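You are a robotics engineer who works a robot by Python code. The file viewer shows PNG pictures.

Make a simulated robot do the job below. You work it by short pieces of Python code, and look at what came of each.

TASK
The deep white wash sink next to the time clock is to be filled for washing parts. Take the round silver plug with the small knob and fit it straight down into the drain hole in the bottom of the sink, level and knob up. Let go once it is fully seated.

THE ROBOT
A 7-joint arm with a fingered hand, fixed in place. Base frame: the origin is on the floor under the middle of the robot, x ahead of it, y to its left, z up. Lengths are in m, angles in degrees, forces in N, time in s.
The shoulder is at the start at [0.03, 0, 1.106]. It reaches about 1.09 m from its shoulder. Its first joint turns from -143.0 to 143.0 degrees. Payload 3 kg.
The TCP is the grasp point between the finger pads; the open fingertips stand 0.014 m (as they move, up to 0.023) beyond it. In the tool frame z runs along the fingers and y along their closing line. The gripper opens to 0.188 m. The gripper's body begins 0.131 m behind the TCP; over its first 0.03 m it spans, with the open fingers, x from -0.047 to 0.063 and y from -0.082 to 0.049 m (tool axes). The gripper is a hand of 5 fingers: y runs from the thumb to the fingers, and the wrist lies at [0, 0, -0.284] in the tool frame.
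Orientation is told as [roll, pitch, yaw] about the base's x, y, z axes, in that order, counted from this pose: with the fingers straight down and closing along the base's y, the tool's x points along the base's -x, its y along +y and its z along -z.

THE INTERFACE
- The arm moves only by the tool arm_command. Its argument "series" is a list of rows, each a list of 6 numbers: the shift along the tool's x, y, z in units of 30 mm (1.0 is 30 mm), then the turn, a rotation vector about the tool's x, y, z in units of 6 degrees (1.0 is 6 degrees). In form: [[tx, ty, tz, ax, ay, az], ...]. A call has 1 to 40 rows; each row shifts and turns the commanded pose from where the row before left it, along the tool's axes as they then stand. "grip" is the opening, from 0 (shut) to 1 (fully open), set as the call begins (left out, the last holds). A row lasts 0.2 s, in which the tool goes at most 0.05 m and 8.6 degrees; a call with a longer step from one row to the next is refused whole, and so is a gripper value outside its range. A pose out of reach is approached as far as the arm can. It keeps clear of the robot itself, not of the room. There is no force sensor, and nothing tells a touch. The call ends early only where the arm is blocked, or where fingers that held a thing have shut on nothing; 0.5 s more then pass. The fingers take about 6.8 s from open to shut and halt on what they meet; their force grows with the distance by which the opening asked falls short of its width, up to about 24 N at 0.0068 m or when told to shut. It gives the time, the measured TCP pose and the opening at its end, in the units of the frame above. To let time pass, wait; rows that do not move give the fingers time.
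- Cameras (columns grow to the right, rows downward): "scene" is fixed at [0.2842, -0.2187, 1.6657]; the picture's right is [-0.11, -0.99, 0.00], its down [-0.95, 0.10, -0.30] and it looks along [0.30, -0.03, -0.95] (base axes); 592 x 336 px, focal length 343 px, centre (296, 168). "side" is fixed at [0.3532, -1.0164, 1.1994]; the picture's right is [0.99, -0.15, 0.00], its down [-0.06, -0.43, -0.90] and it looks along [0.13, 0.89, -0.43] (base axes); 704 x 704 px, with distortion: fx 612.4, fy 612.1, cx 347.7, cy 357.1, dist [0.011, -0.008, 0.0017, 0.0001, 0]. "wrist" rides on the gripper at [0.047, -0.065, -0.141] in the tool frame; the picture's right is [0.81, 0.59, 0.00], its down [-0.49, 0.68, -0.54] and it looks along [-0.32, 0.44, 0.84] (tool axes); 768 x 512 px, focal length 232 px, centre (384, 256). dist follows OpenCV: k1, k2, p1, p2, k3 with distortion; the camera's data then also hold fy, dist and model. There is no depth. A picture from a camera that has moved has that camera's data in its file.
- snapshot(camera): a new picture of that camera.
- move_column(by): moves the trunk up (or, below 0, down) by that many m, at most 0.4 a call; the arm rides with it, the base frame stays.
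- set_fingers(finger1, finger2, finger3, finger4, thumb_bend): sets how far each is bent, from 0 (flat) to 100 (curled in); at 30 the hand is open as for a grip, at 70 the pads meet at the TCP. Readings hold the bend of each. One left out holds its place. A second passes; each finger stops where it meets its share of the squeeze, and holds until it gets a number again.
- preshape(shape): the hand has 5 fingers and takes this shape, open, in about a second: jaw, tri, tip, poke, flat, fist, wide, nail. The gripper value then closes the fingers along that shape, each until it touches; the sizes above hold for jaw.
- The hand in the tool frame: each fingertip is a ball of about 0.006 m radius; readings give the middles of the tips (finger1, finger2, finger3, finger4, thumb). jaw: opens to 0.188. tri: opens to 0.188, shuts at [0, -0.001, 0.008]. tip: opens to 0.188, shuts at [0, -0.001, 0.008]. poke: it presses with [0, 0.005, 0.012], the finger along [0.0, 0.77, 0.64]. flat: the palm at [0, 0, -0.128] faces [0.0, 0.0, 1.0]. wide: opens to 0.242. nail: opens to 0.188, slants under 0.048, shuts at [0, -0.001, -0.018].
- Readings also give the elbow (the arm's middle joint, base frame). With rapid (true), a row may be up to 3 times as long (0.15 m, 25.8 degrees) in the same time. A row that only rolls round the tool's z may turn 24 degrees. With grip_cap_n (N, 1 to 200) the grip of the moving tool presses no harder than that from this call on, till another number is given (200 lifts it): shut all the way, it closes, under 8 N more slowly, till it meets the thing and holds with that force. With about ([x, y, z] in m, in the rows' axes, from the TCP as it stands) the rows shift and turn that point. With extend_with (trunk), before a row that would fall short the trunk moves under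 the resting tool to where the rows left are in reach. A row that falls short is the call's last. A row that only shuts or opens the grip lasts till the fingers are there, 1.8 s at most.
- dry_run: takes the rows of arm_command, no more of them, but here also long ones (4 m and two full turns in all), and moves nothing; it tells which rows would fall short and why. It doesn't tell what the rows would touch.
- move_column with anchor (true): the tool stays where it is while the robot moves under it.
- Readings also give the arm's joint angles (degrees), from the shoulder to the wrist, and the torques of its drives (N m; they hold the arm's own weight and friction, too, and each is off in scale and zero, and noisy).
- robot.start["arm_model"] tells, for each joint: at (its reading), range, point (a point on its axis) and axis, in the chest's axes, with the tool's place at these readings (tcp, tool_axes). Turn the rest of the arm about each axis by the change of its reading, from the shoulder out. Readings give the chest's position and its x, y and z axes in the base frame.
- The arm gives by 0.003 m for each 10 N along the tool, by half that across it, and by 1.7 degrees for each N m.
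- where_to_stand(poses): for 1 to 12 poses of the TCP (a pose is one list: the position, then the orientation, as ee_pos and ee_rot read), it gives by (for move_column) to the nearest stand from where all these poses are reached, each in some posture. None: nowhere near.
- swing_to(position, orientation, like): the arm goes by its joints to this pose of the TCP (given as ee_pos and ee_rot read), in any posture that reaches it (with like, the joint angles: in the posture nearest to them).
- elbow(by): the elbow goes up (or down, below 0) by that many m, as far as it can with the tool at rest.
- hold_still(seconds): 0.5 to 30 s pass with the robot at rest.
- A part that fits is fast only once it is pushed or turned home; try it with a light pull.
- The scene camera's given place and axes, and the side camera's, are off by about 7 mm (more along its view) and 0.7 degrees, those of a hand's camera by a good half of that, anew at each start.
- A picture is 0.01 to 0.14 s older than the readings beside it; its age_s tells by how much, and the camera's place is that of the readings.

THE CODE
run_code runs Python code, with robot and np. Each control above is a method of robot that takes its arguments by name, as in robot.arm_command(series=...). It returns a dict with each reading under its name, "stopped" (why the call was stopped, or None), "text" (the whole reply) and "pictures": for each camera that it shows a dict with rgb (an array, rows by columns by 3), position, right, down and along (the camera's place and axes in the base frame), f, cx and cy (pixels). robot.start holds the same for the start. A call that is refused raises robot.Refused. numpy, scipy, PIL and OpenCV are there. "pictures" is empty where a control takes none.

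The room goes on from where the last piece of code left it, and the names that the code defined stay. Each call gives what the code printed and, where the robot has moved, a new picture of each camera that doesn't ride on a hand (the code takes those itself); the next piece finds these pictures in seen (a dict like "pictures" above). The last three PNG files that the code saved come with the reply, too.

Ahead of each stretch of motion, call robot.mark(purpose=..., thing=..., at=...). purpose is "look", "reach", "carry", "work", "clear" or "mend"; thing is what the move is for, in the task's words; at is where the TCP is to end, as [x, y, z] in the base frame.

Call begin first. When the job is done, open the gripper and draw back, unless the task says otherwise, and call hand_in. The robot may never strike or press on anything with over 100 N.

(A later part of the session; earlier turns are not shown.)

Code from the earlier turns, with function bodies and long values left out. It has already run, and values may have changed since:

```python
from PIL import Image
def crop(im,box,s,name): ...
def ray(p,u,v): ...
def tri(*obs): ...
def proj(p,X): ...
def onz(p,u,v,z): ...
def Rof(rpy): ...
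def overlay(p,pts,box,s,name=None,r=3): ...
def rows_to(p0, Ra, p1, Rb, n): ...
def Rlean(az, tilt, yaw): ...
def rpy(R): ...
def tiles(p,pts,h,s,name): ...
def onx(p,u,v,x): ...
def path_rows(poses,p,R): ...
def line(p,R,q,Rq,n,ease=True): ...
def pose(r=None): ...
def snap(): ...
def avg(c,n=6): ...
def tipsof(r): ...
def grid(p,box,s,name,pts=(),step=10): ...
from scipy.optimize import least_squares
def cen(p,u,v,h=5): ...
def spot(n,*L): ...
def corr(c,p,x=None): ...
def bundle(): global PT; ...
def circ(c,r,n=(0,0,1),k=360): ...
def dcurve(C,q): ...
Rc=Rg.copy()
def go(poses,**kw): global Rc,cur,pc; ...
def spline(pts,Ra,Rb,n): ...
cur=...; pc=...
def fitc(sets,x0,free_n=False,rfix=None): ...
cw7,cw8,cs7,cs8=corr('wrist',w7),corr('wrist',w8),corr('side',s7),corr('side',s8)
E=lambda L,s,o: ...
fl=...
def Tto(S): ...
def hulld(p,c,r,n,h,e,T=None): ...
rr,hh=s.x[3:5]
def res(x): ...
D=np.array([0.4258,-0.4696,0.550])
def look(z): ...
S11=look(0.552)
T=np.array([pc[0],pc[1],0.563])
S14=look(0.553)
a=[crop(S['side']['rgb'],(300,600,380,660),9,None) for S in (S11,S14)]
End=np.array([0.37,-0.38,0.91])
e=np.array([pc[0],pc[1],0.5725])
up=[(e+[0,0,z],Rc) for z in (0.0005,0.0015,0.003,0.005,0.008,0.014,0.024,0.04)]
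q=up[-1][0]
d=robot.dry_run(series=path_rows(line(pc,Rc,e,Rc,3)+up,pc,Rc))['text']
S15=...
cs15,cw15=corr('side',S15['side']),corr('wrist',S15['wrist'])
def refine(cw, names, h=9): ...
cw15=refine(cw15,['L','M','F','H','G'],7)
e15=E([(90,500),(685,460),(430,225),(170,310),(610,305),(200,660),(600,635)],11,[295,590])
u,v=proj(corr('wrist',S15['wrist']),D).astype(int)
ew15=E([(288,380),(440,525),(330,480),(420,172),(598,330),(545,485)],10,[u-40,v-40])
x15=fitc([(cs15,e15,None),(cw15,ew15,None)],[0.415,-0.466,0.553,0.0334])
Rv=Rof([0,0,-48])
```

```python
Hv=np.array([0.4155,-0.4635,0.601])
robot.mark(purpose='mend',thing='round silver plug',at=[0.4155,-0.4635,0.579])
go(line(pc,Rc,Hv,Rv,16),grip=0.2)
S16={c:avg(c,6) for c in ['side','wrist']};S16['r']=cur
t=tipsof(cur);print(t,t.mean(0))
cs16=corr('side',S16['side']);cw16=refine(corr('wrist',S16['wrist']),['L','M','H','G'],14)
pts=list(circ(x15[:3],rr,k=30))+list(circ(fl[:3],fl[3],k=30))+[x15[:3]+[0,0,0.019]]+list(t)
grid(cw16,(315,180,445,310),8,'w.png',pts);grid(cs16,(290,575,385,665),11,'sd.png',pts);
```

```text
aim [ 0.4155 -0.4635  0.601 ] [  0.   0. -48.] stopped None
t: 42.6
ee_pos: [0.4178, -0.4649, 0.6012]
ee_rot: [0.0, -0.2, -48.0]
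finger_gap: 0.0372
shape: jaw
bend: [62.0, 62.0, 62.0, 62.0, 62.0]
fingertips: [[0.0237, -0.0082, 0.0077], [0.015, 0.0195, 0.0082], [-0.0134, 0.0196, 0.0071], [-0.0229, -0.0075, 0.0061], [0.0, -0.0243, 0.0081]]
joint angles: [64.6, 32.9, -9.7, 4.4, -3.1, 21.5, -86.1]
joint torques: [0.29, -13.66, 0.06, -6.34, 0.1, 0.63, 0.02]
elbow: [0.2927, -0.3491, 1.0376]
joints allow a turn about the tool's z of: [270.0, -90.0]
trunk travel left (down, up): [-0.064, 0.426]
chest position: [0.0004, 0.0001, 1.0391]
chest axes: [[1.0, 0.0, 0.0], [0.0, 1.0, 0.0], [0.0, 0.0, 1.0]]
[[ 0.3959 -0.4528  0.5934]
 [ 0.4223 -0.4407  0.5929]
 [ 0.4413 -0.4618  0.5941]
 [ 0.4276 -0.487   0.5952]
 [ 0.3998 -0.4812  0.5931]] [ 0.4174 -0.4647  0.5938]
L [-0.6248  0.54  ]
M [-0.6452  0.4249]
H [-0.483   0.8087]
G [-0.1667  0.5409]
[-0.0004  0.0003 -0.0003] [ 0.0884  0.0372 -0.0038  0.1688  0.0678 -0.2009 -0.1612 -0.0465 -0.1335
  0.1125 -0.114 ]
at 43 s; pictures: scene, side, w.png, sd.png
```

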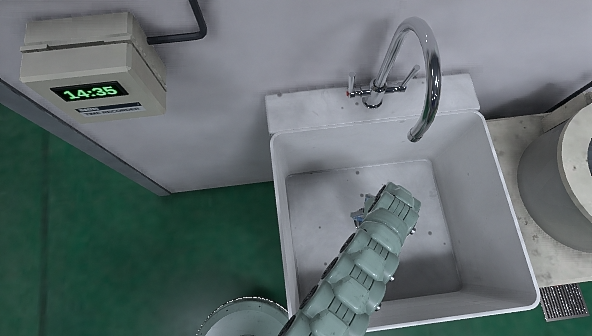

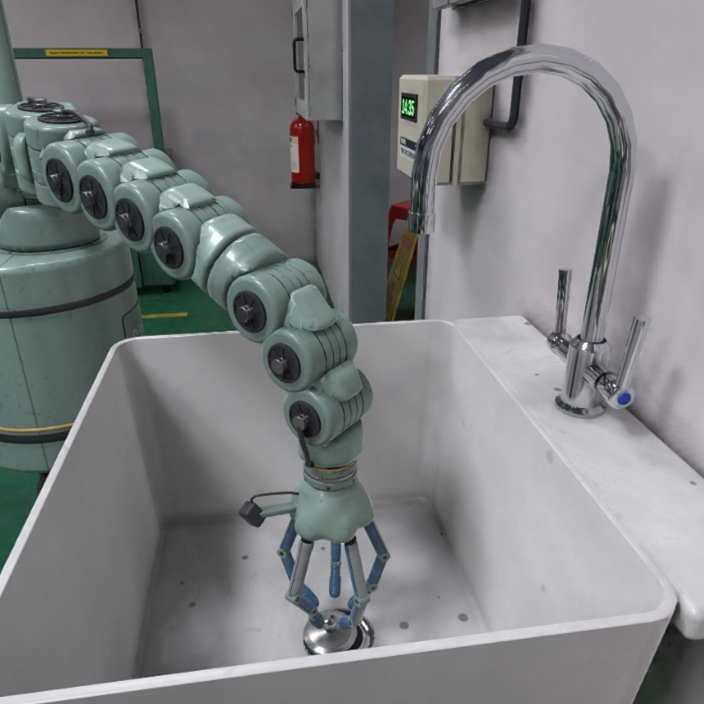

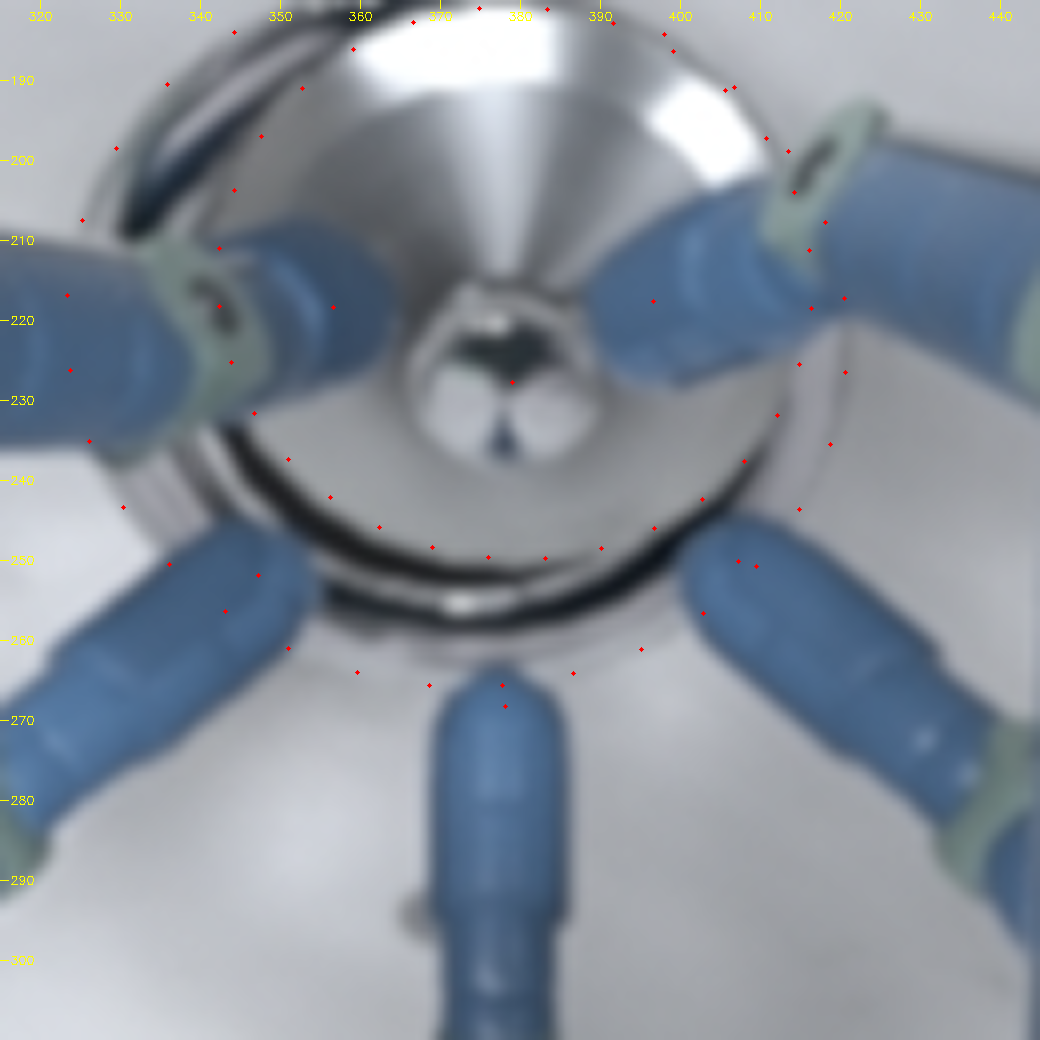

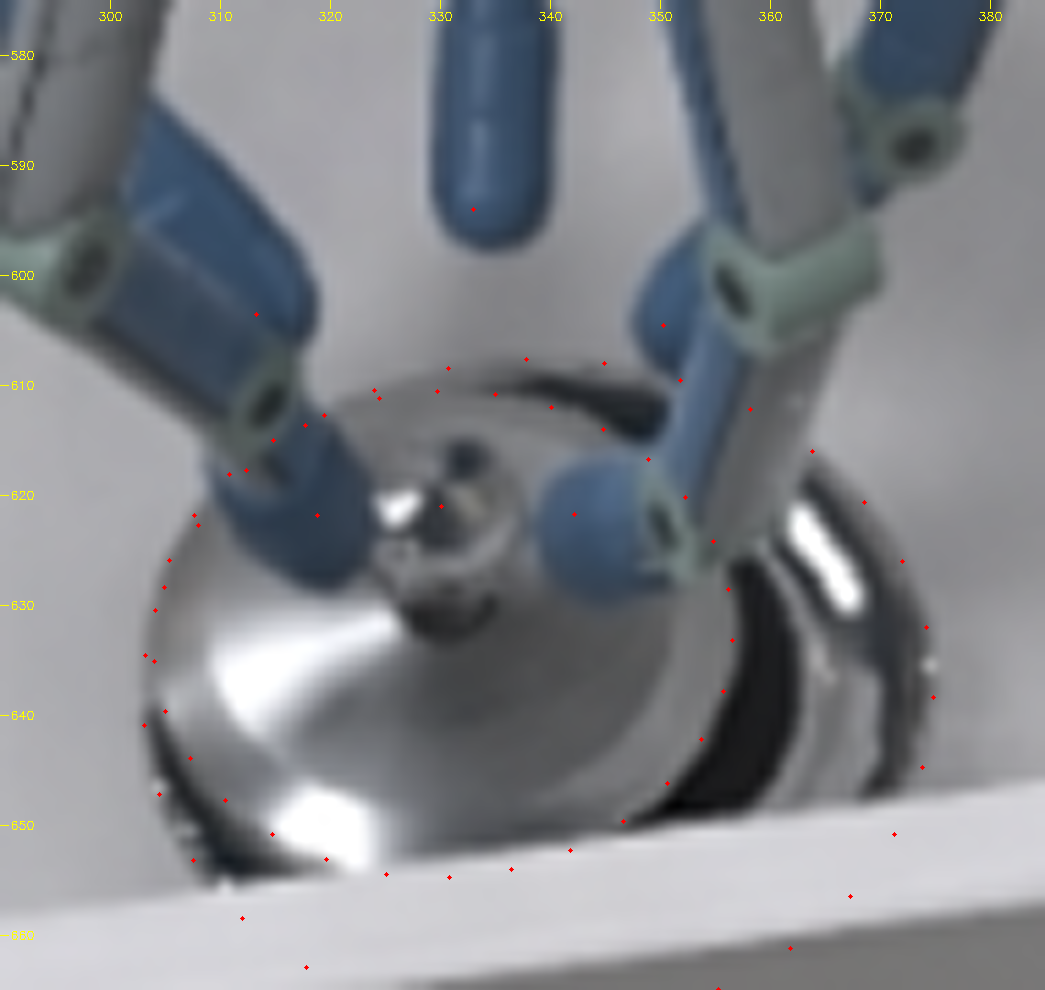

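```python
ew16=E([(480,4),(360,42),(260,135),(205,230),(245,425),(330,520),(490,570),(620,550),(750,460),(790,375),(740,100),(620,25)],8,[315,180])
def fitplug(sets,x0,knobs=()):
    def res(x):
        n=np.array([x[3],x[4],1]);n/=np.linalg.norm(n)
        return np.concatenate([hulld(p,x[:3],rr,n,hh,e) for p,e in sets]+[proj(p,x[:3]+0.0193*n)-uv for p,uv in knobs])
    s=least_squares(res,np.r_[x0,0.01,0.01],x_scale=0.01);print(s.x[:3],'tilt',np.degrees(s.x[3:]),'rms',np.sqrt(np.mean(s.fun**2)));return s.x
x16=fitplug([(cs16,e15),(cw16,ew16)],x15[:3],[(cs16,(330,621.5)),(cw16,(377.8,226.8))])
pc=np.array([0.4177,-0.4648,0.6012])
G2=np.array([x16[0],x16[1],0.578])
robot.mark(purpose='mend',thing='round silver plug',at=[float(x) for x in G2])
go(line(pc,Rc,G2,Rc,6))
S17={c:avg(c,3) for c in ['side','wrist']};S17['r']=cur
grid(S17['wrist'],(315,180,445,310),8,'w.png');grid(S17['side'],(290,575,385,665),11,'sd.png');
```

```text
[ 0.4155 -0.4647  0.5542] tilt [-2.0476  0.3011] rms 0.515110738730157
aim [ 0.4155 -0.4647  0.578 ] [  0.   0. -48.] stopped None
t: 44.2
ee_pos: [0.413, -0.4633, 0.5768]
ee_rot: [0.0, -0.3, -48.0]
finger_gap: 0.0372
shape: jaw
bend: [62.0, 62.0, 62.0, 62.0, 62.0]
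fingertips: [[0.0237, -0.0082, 0.0077], [0.015, 0.0195, 0.0082], [-0.0134, 0.0196, 0.0071], [-0.0229, -0.0075, 0.0061], [0.0, -0.0243, 0.0081]]
joint angles: [64.1, 34.1, -9.2, 3.8, -4.3, 21.1, -86.4]
joint torques: [-0.37, -15.8, -0.29, -3.79, -0.03, 0.1, 0.0]
elbow: [0.292, -0.3449, 1.0132]
joints allow a turn about the tool's z of: [270.0, -90.0]
trunk travel left (down, up): [-0.064, 0.426]
chest position: [0.0005, -0.0, 1.039]
chest axes: [[1.0, 0.0, -0.0001], [0.0, 1.0, 0.0001], [0.0001, -0.0001, 1.0]]
at 44 s; pictures: scene, side, w.png, sd.png
```

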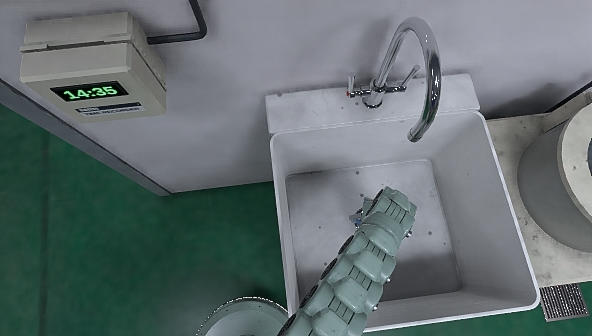

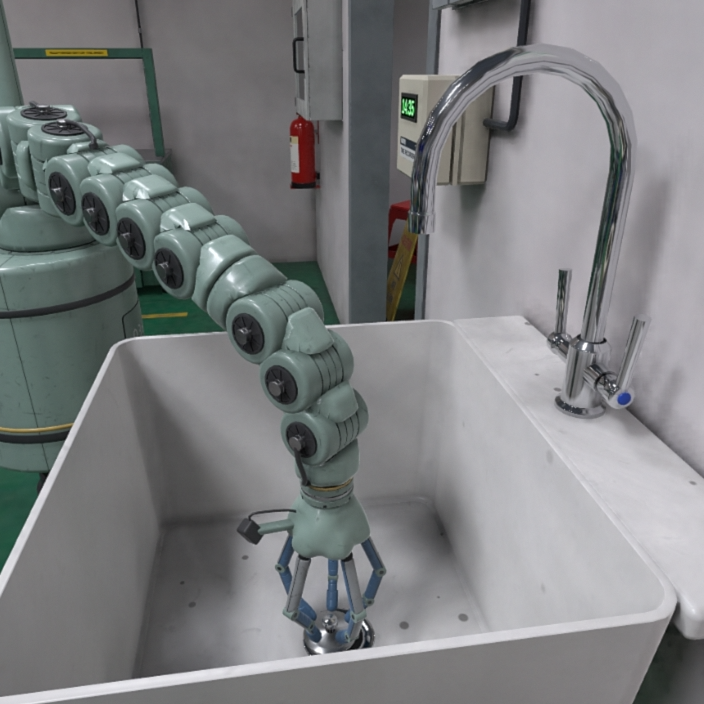

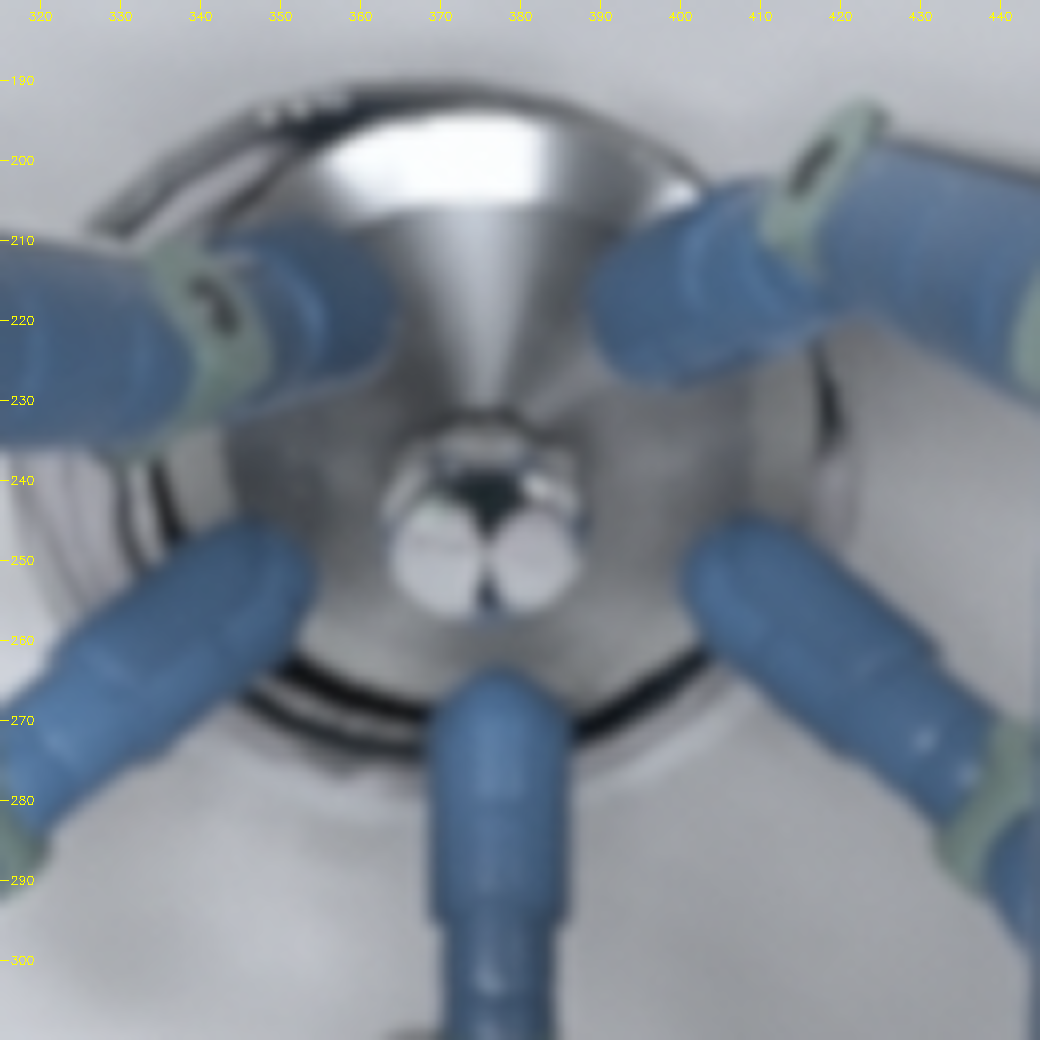

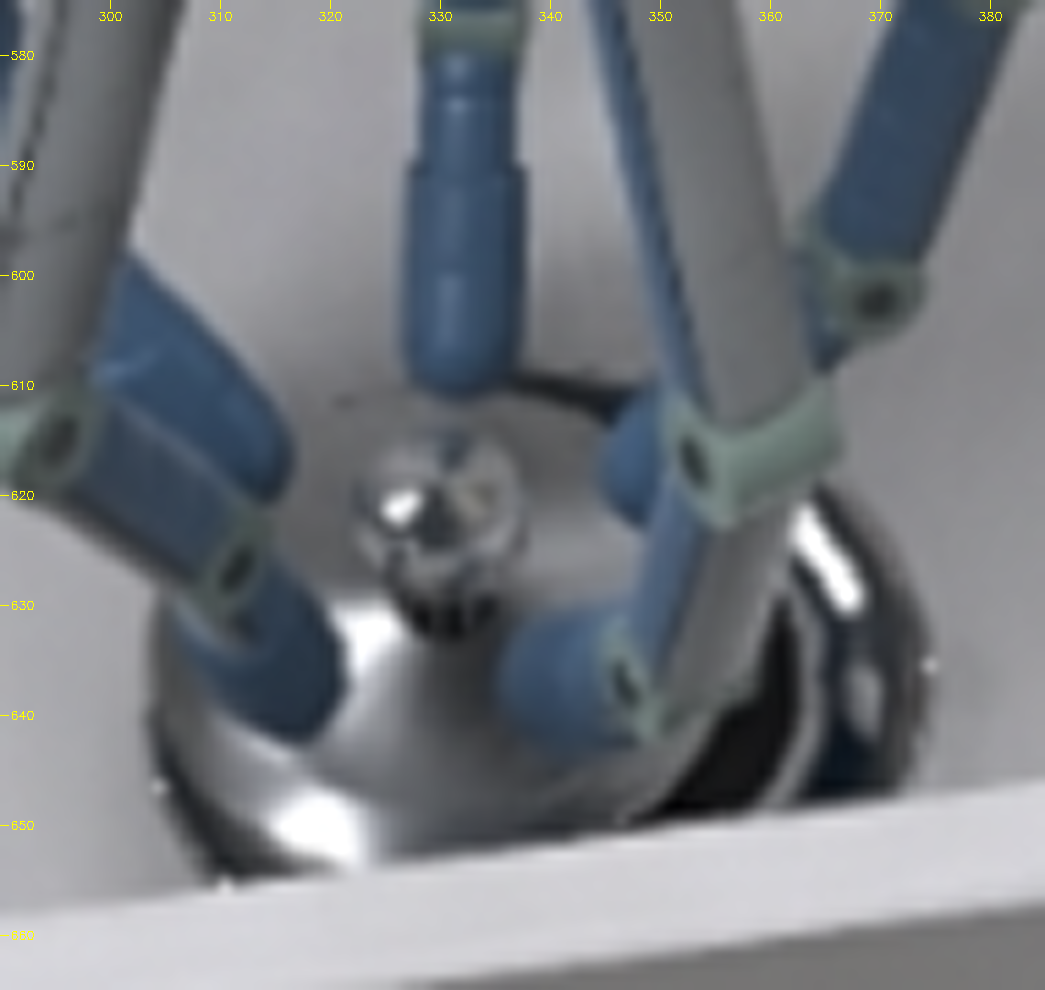

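```python
pc=np.array([0.4133,-0.4634,0.5775])
go([(pc,Rc)]*2,grip=0.0,grip_cap_n=12)
if cur['finger_gap']>0.012:
    H2=np.array([D[0],D[1],0.582])
    robot.mark(purpose='mend',thing='round silver plug',at=[float(x) for x in H2])
    U=pc+[0,0,0.0055]
    go(line(pc,Rc,U,Rc,2)+line(U,Rc,H2,Rc,4))
def look2(z):
    S={c:avg(c,6) for c in ['side','wrist']};S['r']=cur
    S['cs']=corr('side',S['side']);S['cw']=refine(corr('wrist',S['wrist']),['L','M','H'],16)
    pts=list(circ([D[0],D[1],z],rr,k=40))+list(circ(fl[:3],fl[3],k=40))+[[D[0],D[1],z+0.0193]]
    grid(S['cw'],(315,170,445,295),8,'w.png',pts);grid(S['cs'],(295,580,385,665),12,'sd.png',pts);return S
S18=look2(0.562)
```

```text
aim [ 0.4133 -0.4634  0.5775] [  0.   0. -48.] stopped None
t: 46.0
ee_pos: [0.413, -0.4635, 0.577]
ee_rot: [0.0, -0.3, -48.0]
finger_gap: 0.0166
shape: jaw
bend: [67.0, 66.0, 66.0, 67.0, 67.0]
fingertips: [[0.0119, -0.0043, 0.0083], [0.0087, 0.0119, 0.007], [-0.0091, 0.0135, 0.0072], [-0.0142, -0.0036, 0.0066], [0.0002, -0.0129, 0.0065]]
joint angles: [64.1, 34.1, -9.2, 3.8, -4.3, 21.0, -86.4]
joint torques: [0.07, -15.59, -0.02, -3.92, 0.01, 0.02, 0.01]
elbow: [0.292, -0.3449, 1.0132]
joints allow a turn about the tool's z of: [270.0, -90.0]
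trunk travel left (down, up): [-0.064, 0.426]
chest position: [0.0004, 0.0001, 1.039]
chest axes: [[1.0, 0.0, 0.0], [0.0, 1.0, 0.0], [0.0, 0.0, 1.0]]
aim [ 0.4258 -0.4696  0.582 ] [  0.   0. -48.] stopped None
t: 47.7
ee_pos: [0.4262, -0.47, 0.5817]
ee_rot: [0.0, -0.2, -47.8]
finger_gap: 0.017
shape: jaw
bend: [68.0, 67.0, 66.0, 67.0, 67.0]
fingertips: [[0.0124, -0.0045, 0.0072], [0.0078, 0.0117, 0.0065], [-0.0091, 0.0135, 0.0072], [-0.0142, -0.0036, 0.0066], [0.0001, -0.0114, 0.0075]]
joint angles: [59.0, 35.3, -6.1, 1.4, -3.5, 23.0, -88.1]
joint torques: [0.24, -16.21, -0.34, -5.07, 0.01, 0.09, 0.04]
elbow: [0.3037, -0.3417, 1.0054]
joints allow a turn about the tool's z of: [270.0, -80.0]
trunk travel left (down, up): [-0.064, 0.426]
chest position: [-0.0, 0.0007, 1.0413]
chest axes: [[1.0, 0.0, 0.0], [0.0, 1.0, 0.0], [0.0, 0.0, 1.0]]
L [ 0.5331 -2.21  ]
M [ 0.148 -2.62 ]
H [ 1.9672 -2.4098]
[ 0.0014 -0.0005  0.0003] [ 0.0916  0.0488 -0.0737  0.2522 -0.0538 -0.2011  0.4528 -0.162   0.0939]
at 48 s; pictures: scene, side, w.png, sd.png
```

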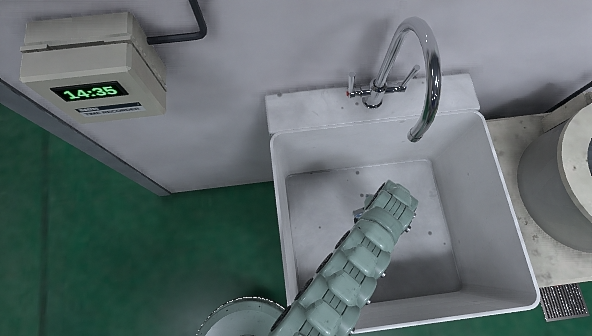

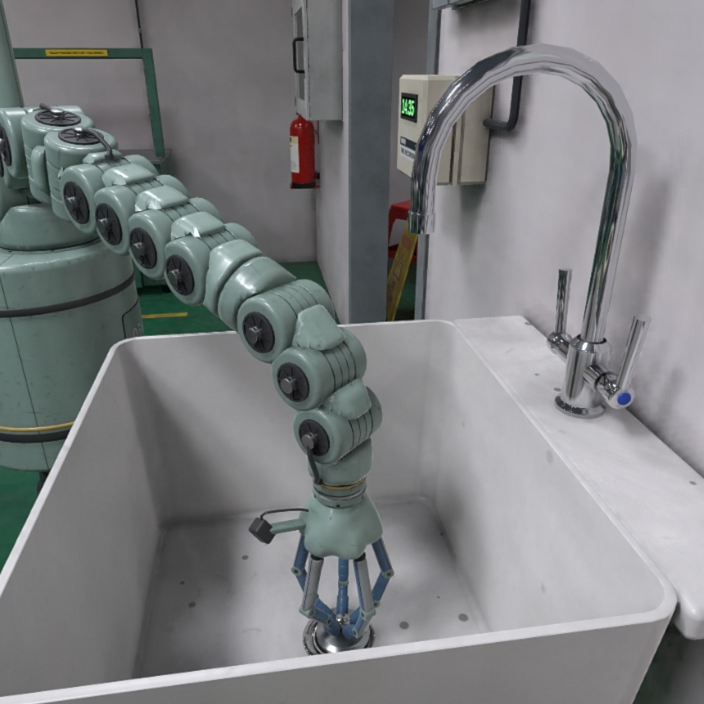

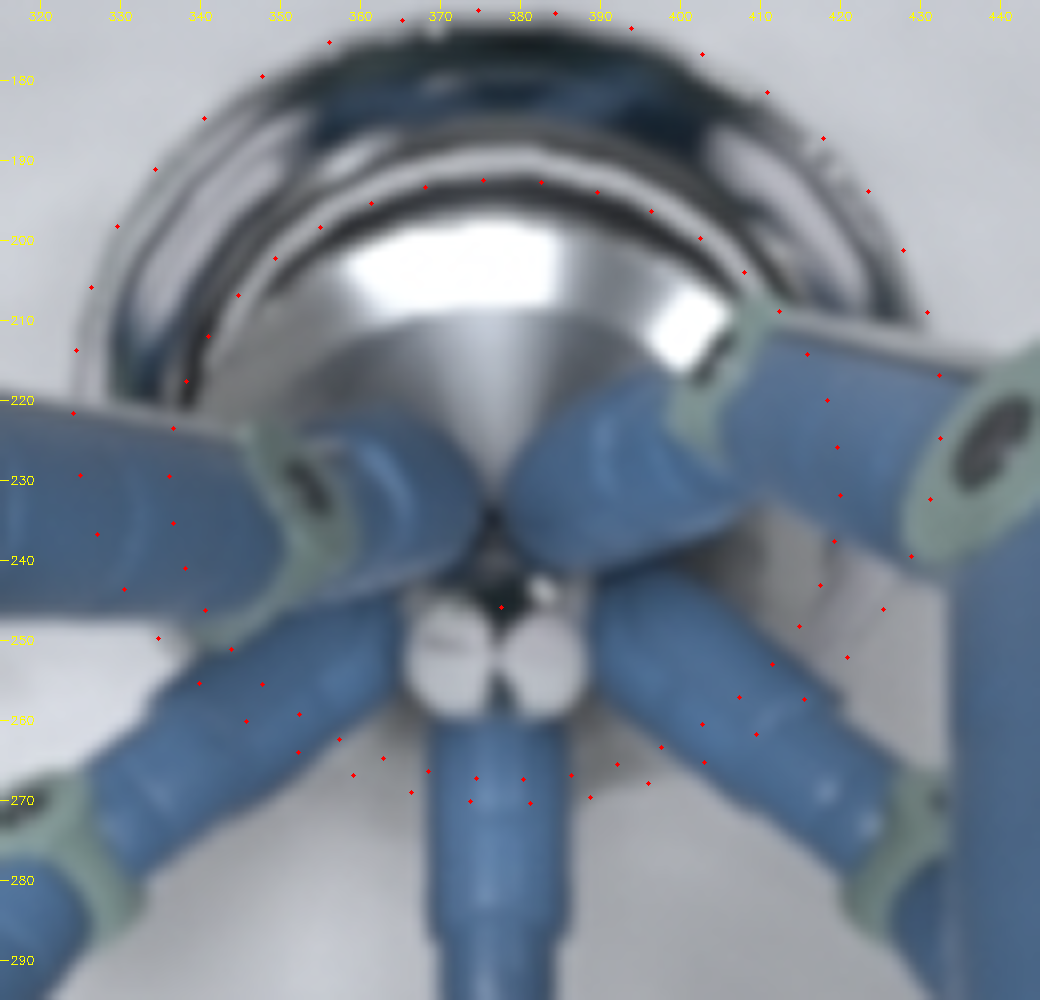

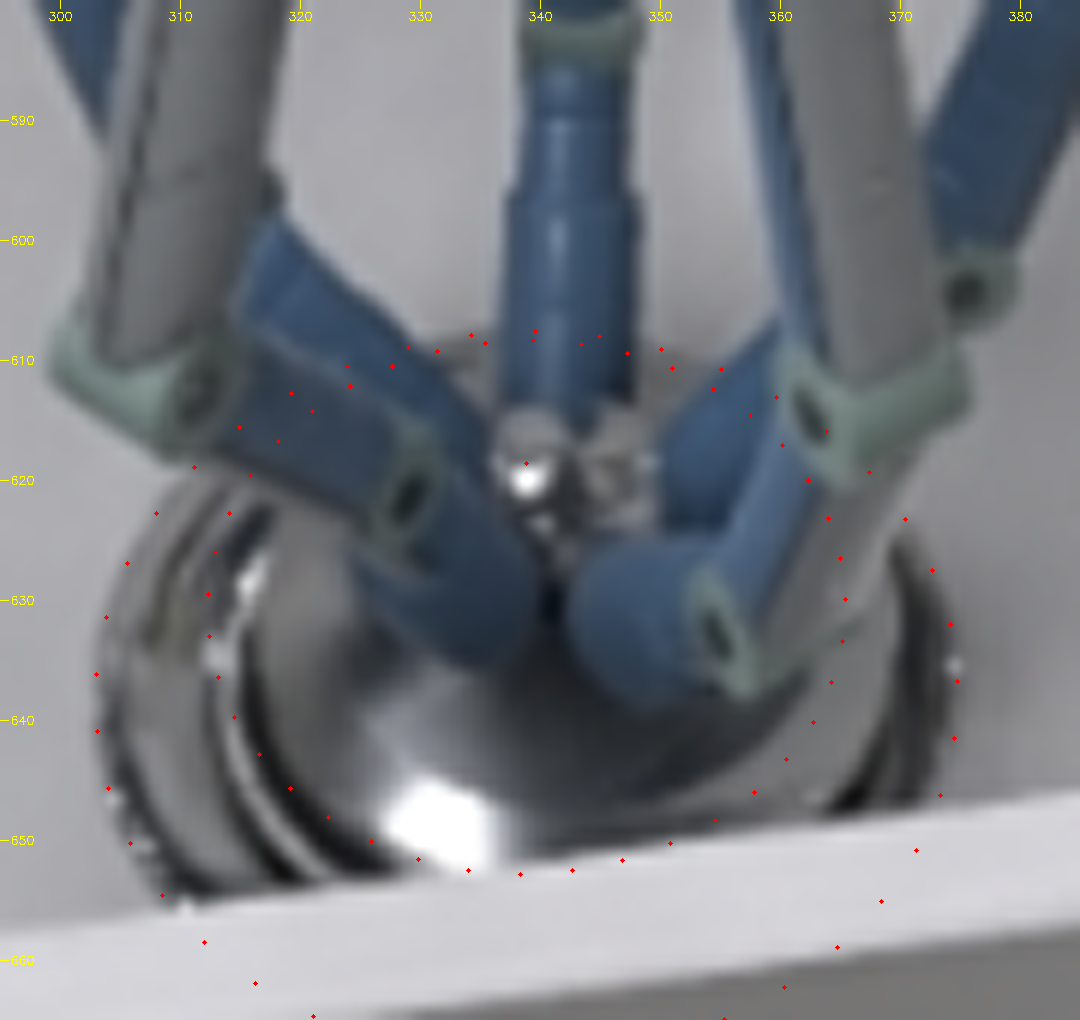

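```python
es18=E([(253,620),(275,520),(290,760),(385,858),(898,660),(880,740),(835,800),(888,560),(470,338)],12,[295,580])
ew18=E([(490,217),(350,252),(260,312),(205,392),(620,235),(725,297),(792,570),(600,792),(400,788)],8,[315,170])
x18=fitplug([(S18['cs'],es18),(S18['cw'],ew18)],[0.43,-0.47,0.562],[(S18['cs'],(342.8,619)),(S18['cw'],(377,247.5))])
fl18=fitc([(S18['cw'],E([(490,13),(72,380),(120,222),(262,78),(700,60),(825,148),(925,315),(415,808)],8,[315,170]),None),
 (cs8,E([(95,870),(958,850),(200,650),(850,645),(140,1050),(935,970)],12,[295,565]),None)],[0.426,-0.467,0.552,0.047])
dl=np.r_[D[:2]-x18[:2],0.5568-x18[2]];print(dl)
T=pc+dl
robot.mark(purpose='mend',thing='round silver plug',at=[float(x) for x in T])
go(line(pc,Rc,T,Rc,4))
S19=look2(0.5568)
```

```text
[ 0.4309 -0.4698  0.5582] tilt [-0.8223 -0.5288] rms 1.079961873145536
[ 0.4258 -0.4699  0.5511  0.0452] rms 0.5195265723146583
[-0.0051  0.0002 -0.0014]
aim [ 0.4207 -0.4694  0.5806] [  0.   0. -48.] stopped None
t: 49.0
ee_pos: [0.4209, -0.4719, 0.5795]
ee_rot: [0.0, -0.2, -47.9]
finger_gap: 0.0166
shape: jaw
bend: [67.0, 67.0, 66.0, 67.0, 67.0]
fingertips: [[0.0124, -0.0045, 0.0072], [0.0096, 0.0126, 0.0067], [-0.0091, 0.0135, 0.0072], [-0.0137, -0.0034, 0.0077], [0.0001, -0.0114, 0.0075]]
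joint angles: [59.4, 35.0, -6.1, 2.0, -3.4, 22.4, -88.4]
joint torques: [-0.22, -16.16, 0.13, -4.55, -0.04, -0.06, 0.02]
elbow: [0.3016, -0.3435, 1.0079]
joints allow a turn about the tool's z of: [270.0, -80.0]
trunk travel left (down, up): [-0.064, 0.426]
chest position: [-0.0, 0.0007, 1.0413]
chest axes: [[1.0, 0.0, 0.0], [0.0, 1.0, 0.0], [0.0, 0.0, 1.0]]
L [-0.2853 -1.6841]
M [-1.0449 -1.7754]
H [ 3.1987 -2.6936]
[ 0.0012 -0.0004 -0.0006] [ 0.3975 -0.0362 -0.2551 -0.2469 -0.1366  0.3128  0.4088 -0.1468 -0.2061]
at 49 s; pictures: scene, side, w.png, sd.png
```

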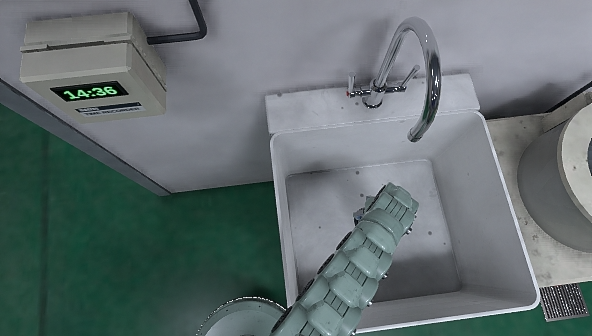

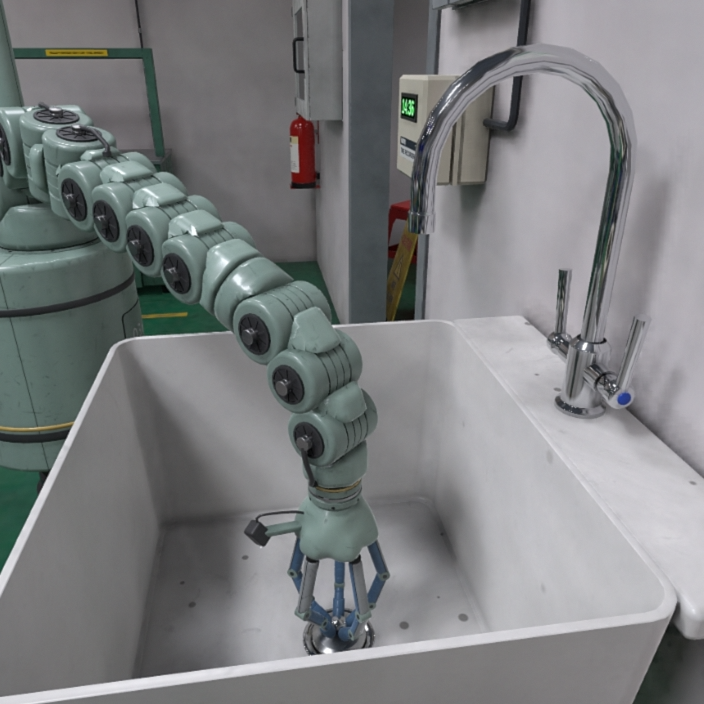

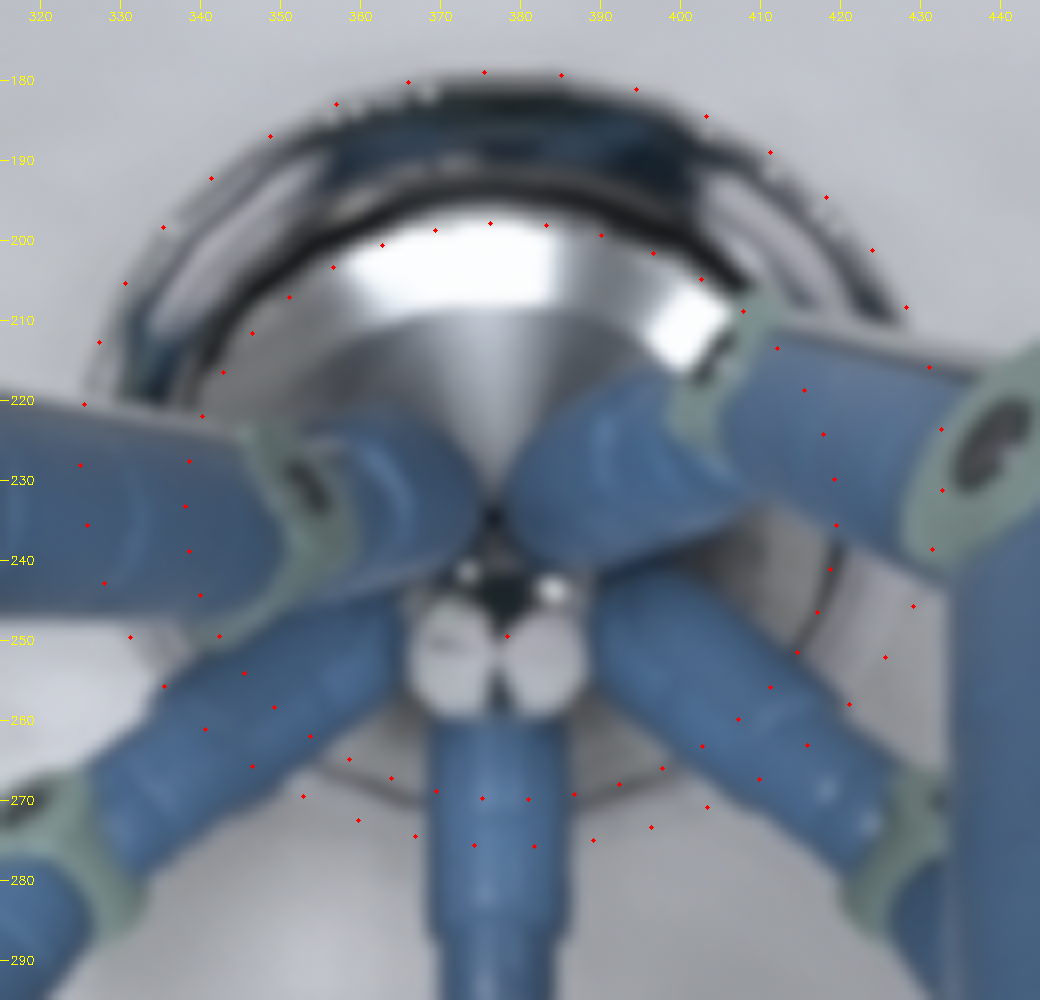

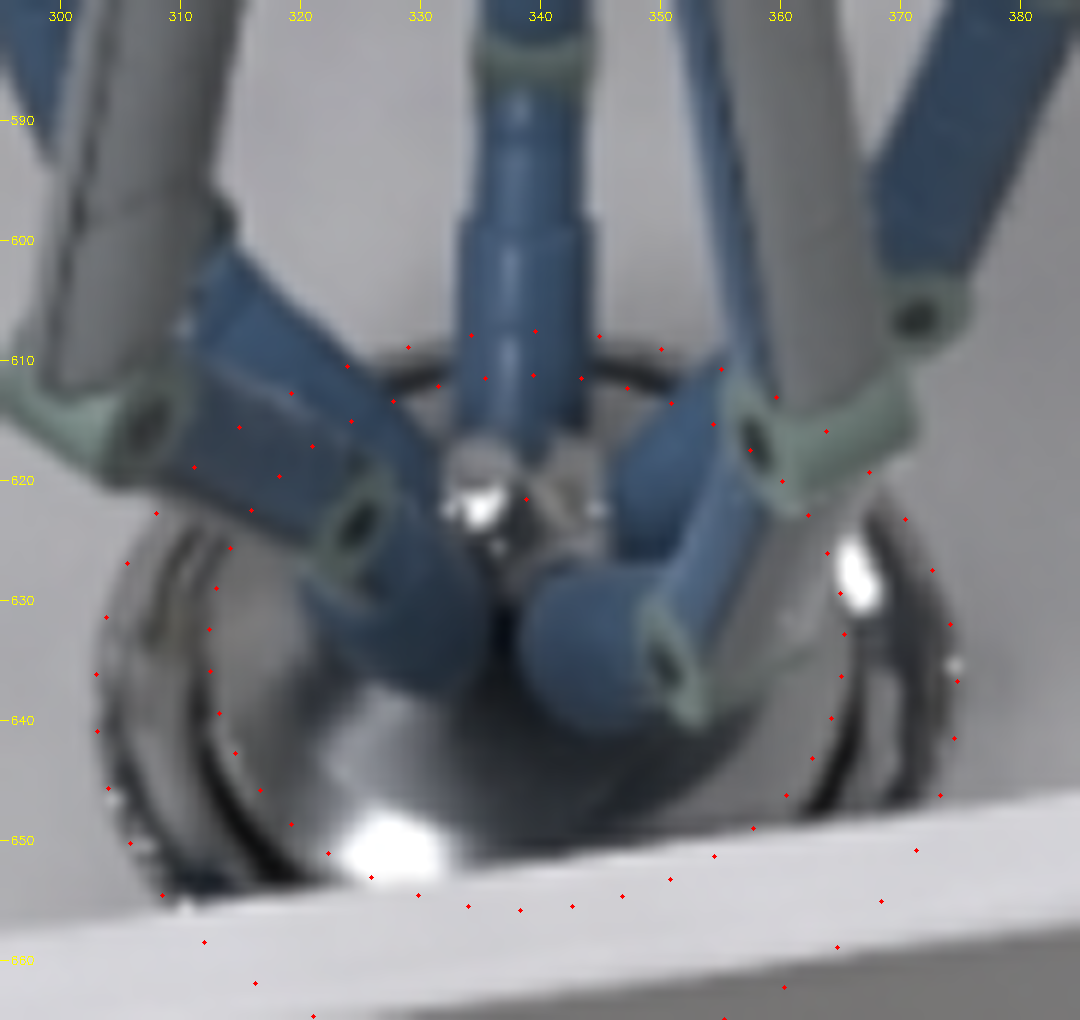

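```python
T=pc+[0,0.0003,-0.010]
robot.mark(purpose='work',thing='round silver plug',at=[float(x) for x in T])
go(line(pc,Rc,T,Rc,7))
S20=look2(0.5535)
a=[crop(S['side']['rgb'],(300,600,380,660),9,None) for S in (S14,S20)]
Image.fromarray(np.hstack(a)).save('a.png')
```

```text
aim [ 0.4207 -0.4691  0.5706] [  0.   0. -48.] stopped None
t: 50.9
ee_pos: [0.4214, -0.4708, 0.5758]
ee_rot: [0.0, -0.4, -47.9]
finger_gap: 0.0173
shape: jaw
bend: [68.0, 67.0, 66.0, 67.0, 67.0]
fingertips: [[0.0124, -0.0045, 0.0072], [0.0077, 0.0119, 0.0071], [-0.0091, 0.0135, 0.0072], [-0.0131, -0.0041, 0.0065], [0.0009, -0.0123, 0.007]]
joint angles: [57.0, 35.1, -4.5, 2.0, -2.6, 22.2, -89.5]
joint torques: [-2.17, 0.83, -2.63, 3.81, 0.87, -2.29, 0.05]
elbow: [0.305, -0.3415, 1.003]
joints allow a turn about the tool's z of: [270.0, -80.0]
trunk travel left (down, up): [-0.064, 0.426]
chest position: [-0.0005, 0.0012, 1.0412]
chest axes: [[1.0, 0.0, 0.0006], [0.0, 1.0, -0.0006], [-0.0006, 0.0006, 1.0]]
L [-0.8624  1.3443]
M [0.128  1.8921]
H [-1.334   0.8065]
[-0.0008  0.0004 -0.0001] [ 0.3716 -0.1488 -0.2471 -0.5715 -0.0539  0.6671 -0.2566  0.1275 -0.0342]
at 51 s; pictures: scene, side, w.png, sd.png, a.png
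```

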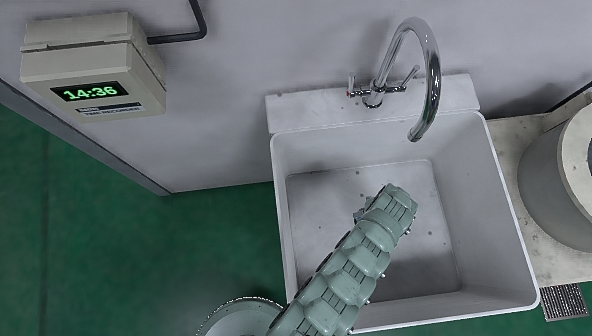

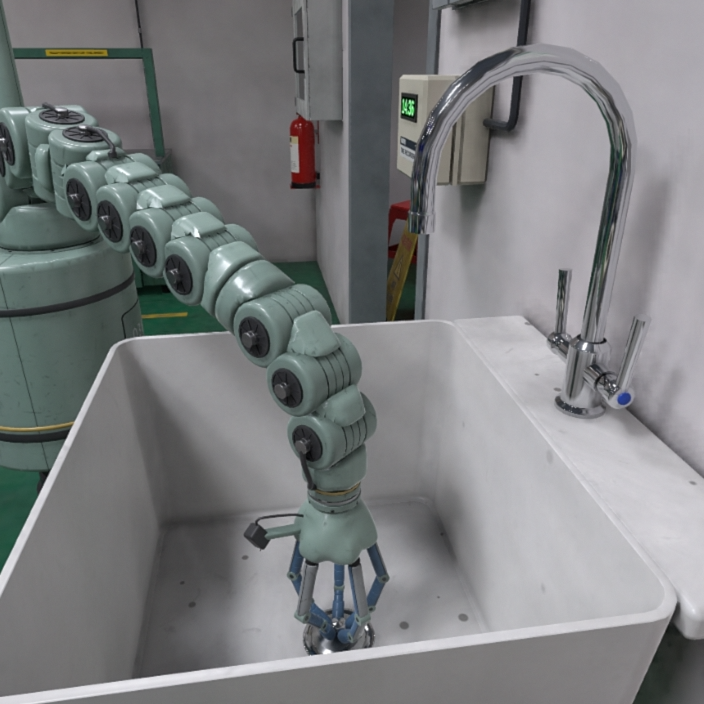

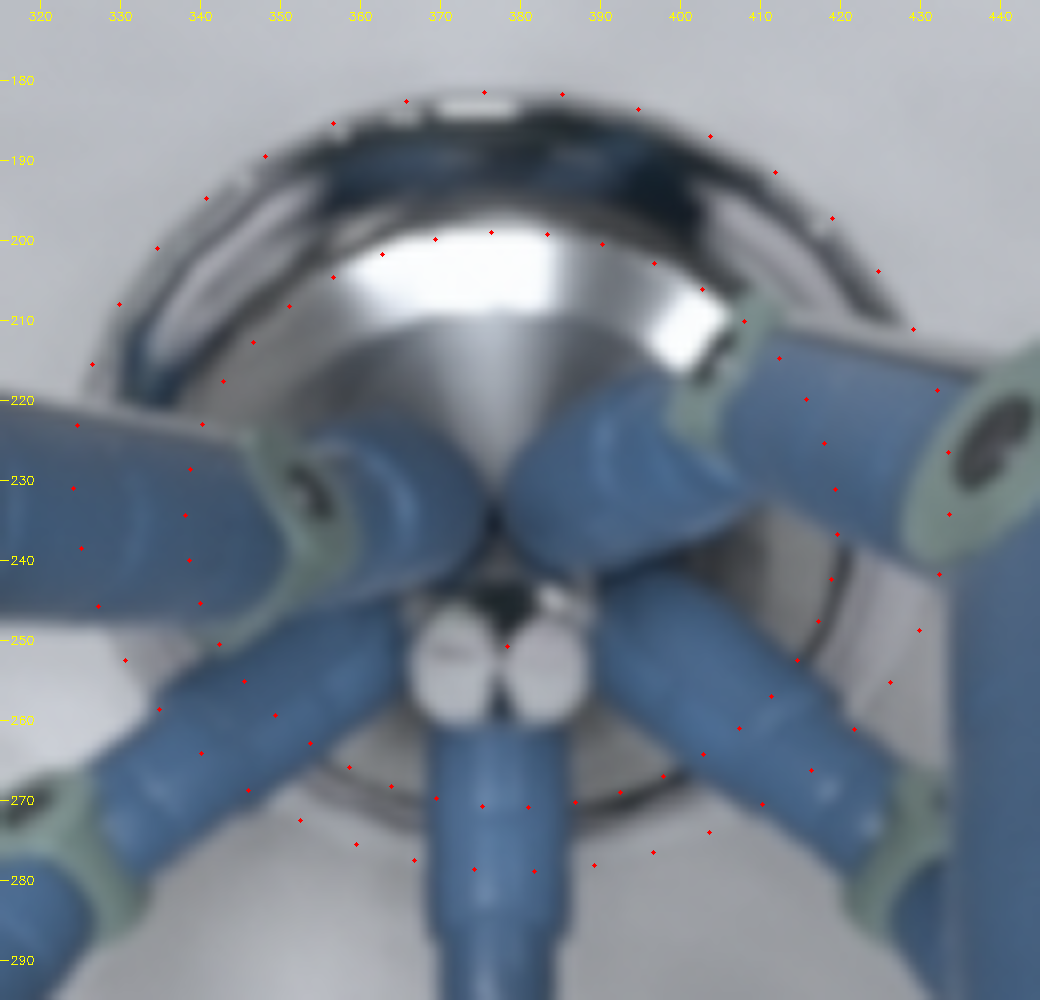

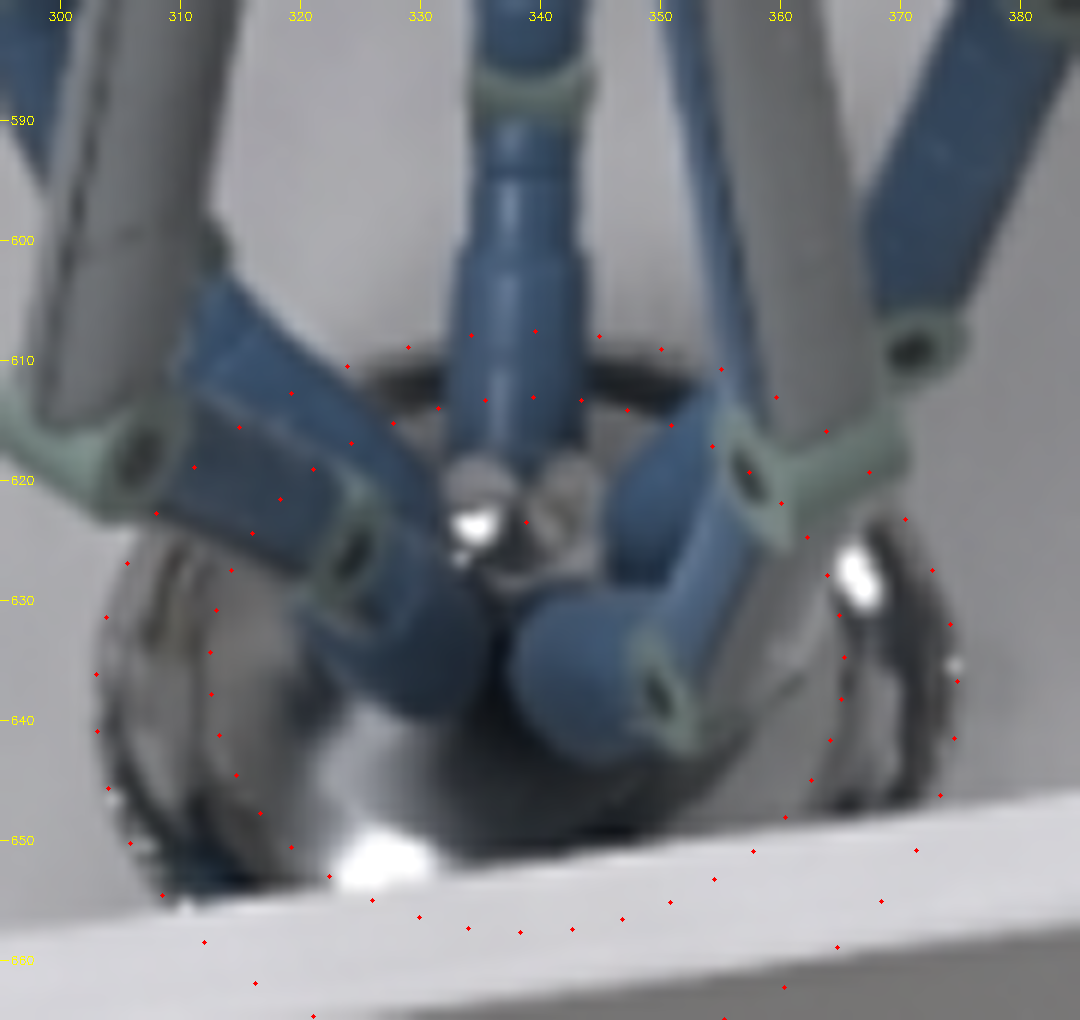

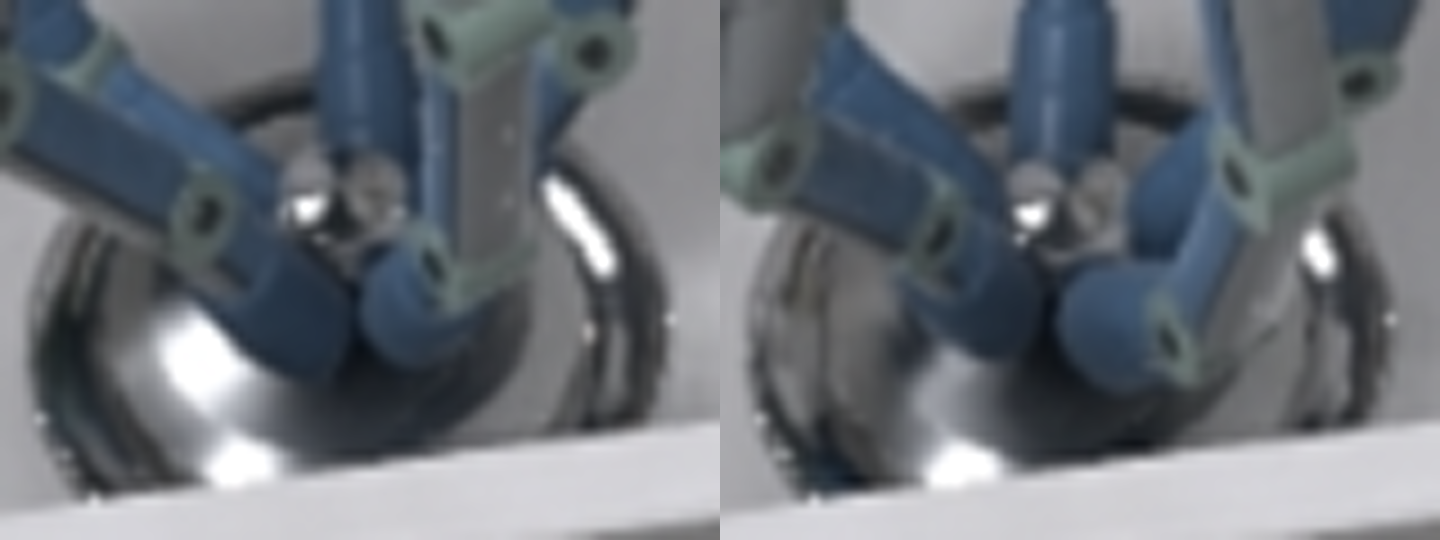

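```python
e=np.array([pc[0],pc[1],0.576])
robot.mark(purpose='clear',thing='round silver plug',at=[float(x) for x in e])
go(line(pc,Rc,e,Rc,3))
go([(pc,Rc)],grip=0.19)
S21=look2(0.5535)
```

```text
aim [ 0.4207 -0.4691  0.576 ] [  0.   0. -48.] stopped None
t: 52.0
ee_pos: [0.4211, -0.4719, 0.5762]
ee_rot: [0.1, -0.3, -47.9]
finger_gap: 0.0177
shape: jaw
bend: [68.0, 67.0, 66.0, 67.0, 66.0]
fingertips: [[0.0108, -0.0044, 0.0066], [0.0073, 0.0112, 0.0065], [-0.0091, 0.0135, 0.0072], [-0.0131, -0.0041, 0.0065], [0.0009, -0.0123, 0.007]]
joint angles: [57.1, 34.9, -4.5, 2.4, -2.5, 21.9, -89.4]
joint torques: [-1.15, -10.28, -1.97, -0.16, 0.59, 0.39, -0.01]
elbow: [0.3023, -0.3422, 1.0052]
joints allow a turn about the tool's z of: [270.0, -80.0]
trunk travel left (down, up): [-0.064, 0.426]
chest position: [-0.0001, 0.0008, 1.0411]
chest axes: [[1.0, 0.0, 0.0002], [0.0, 1.0, -0.0001], [-0.0002, 0.0001, 1.0]]
aim [ 0.4207 -0.4691  0.576 ] [  0.   0. -48.] stopped None
t: 53.5
ee_pos: [0.4214, -0.4714, 0.5758]
ee_rot: [0.1, -0.2, -47.9]
finger_gap: 0.0342
shape: jaw
bend: [62.0, 63.0, 63.0, 62.0, 63.0]
fingertips: [[0.023, -0.0071, 0.0085], [0.0141, 0.0196, 0.0078], [-0.0143, 0.0194, 0.0082], [-0.0229, -0.0078, 0.008], [-0.0006, -0.0239, 0.0079]]
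joint angles: [57.0, 34.9, -4.5, 2.3, -2.5, 22.0, -89.4]
joint torques: [0.05, -15.47, 0.37, -3.27, 0.0, 0.06, -0.01]
elbow: [0.3049, -0.3431, 1.0058]
joints allow a turn about the tool's z of: [270.0, -80.0]
trunk travel left (down, up): [-0.064, 0.426]
chest position: [-0.0, 0.0007, 1.0411]
chest axes: [[1.0, 0.0, 0.0], [0.0, 1.0, 0.0], [0.0, 0.0, 1.0]]
L [ 0.1444 -0.1027]
M [ 0.2179 -0.5399]
H [1.7441 0.4975]
[ 0.0001 -0.0005 -0.0004] [ 0.3561  0.1223 -0.1772  0.4913 -0.171  -0.6376  0.0342 -0.1662 -0.1414]
at 53 s; pictures: scene, side, w.png, sd.png
```

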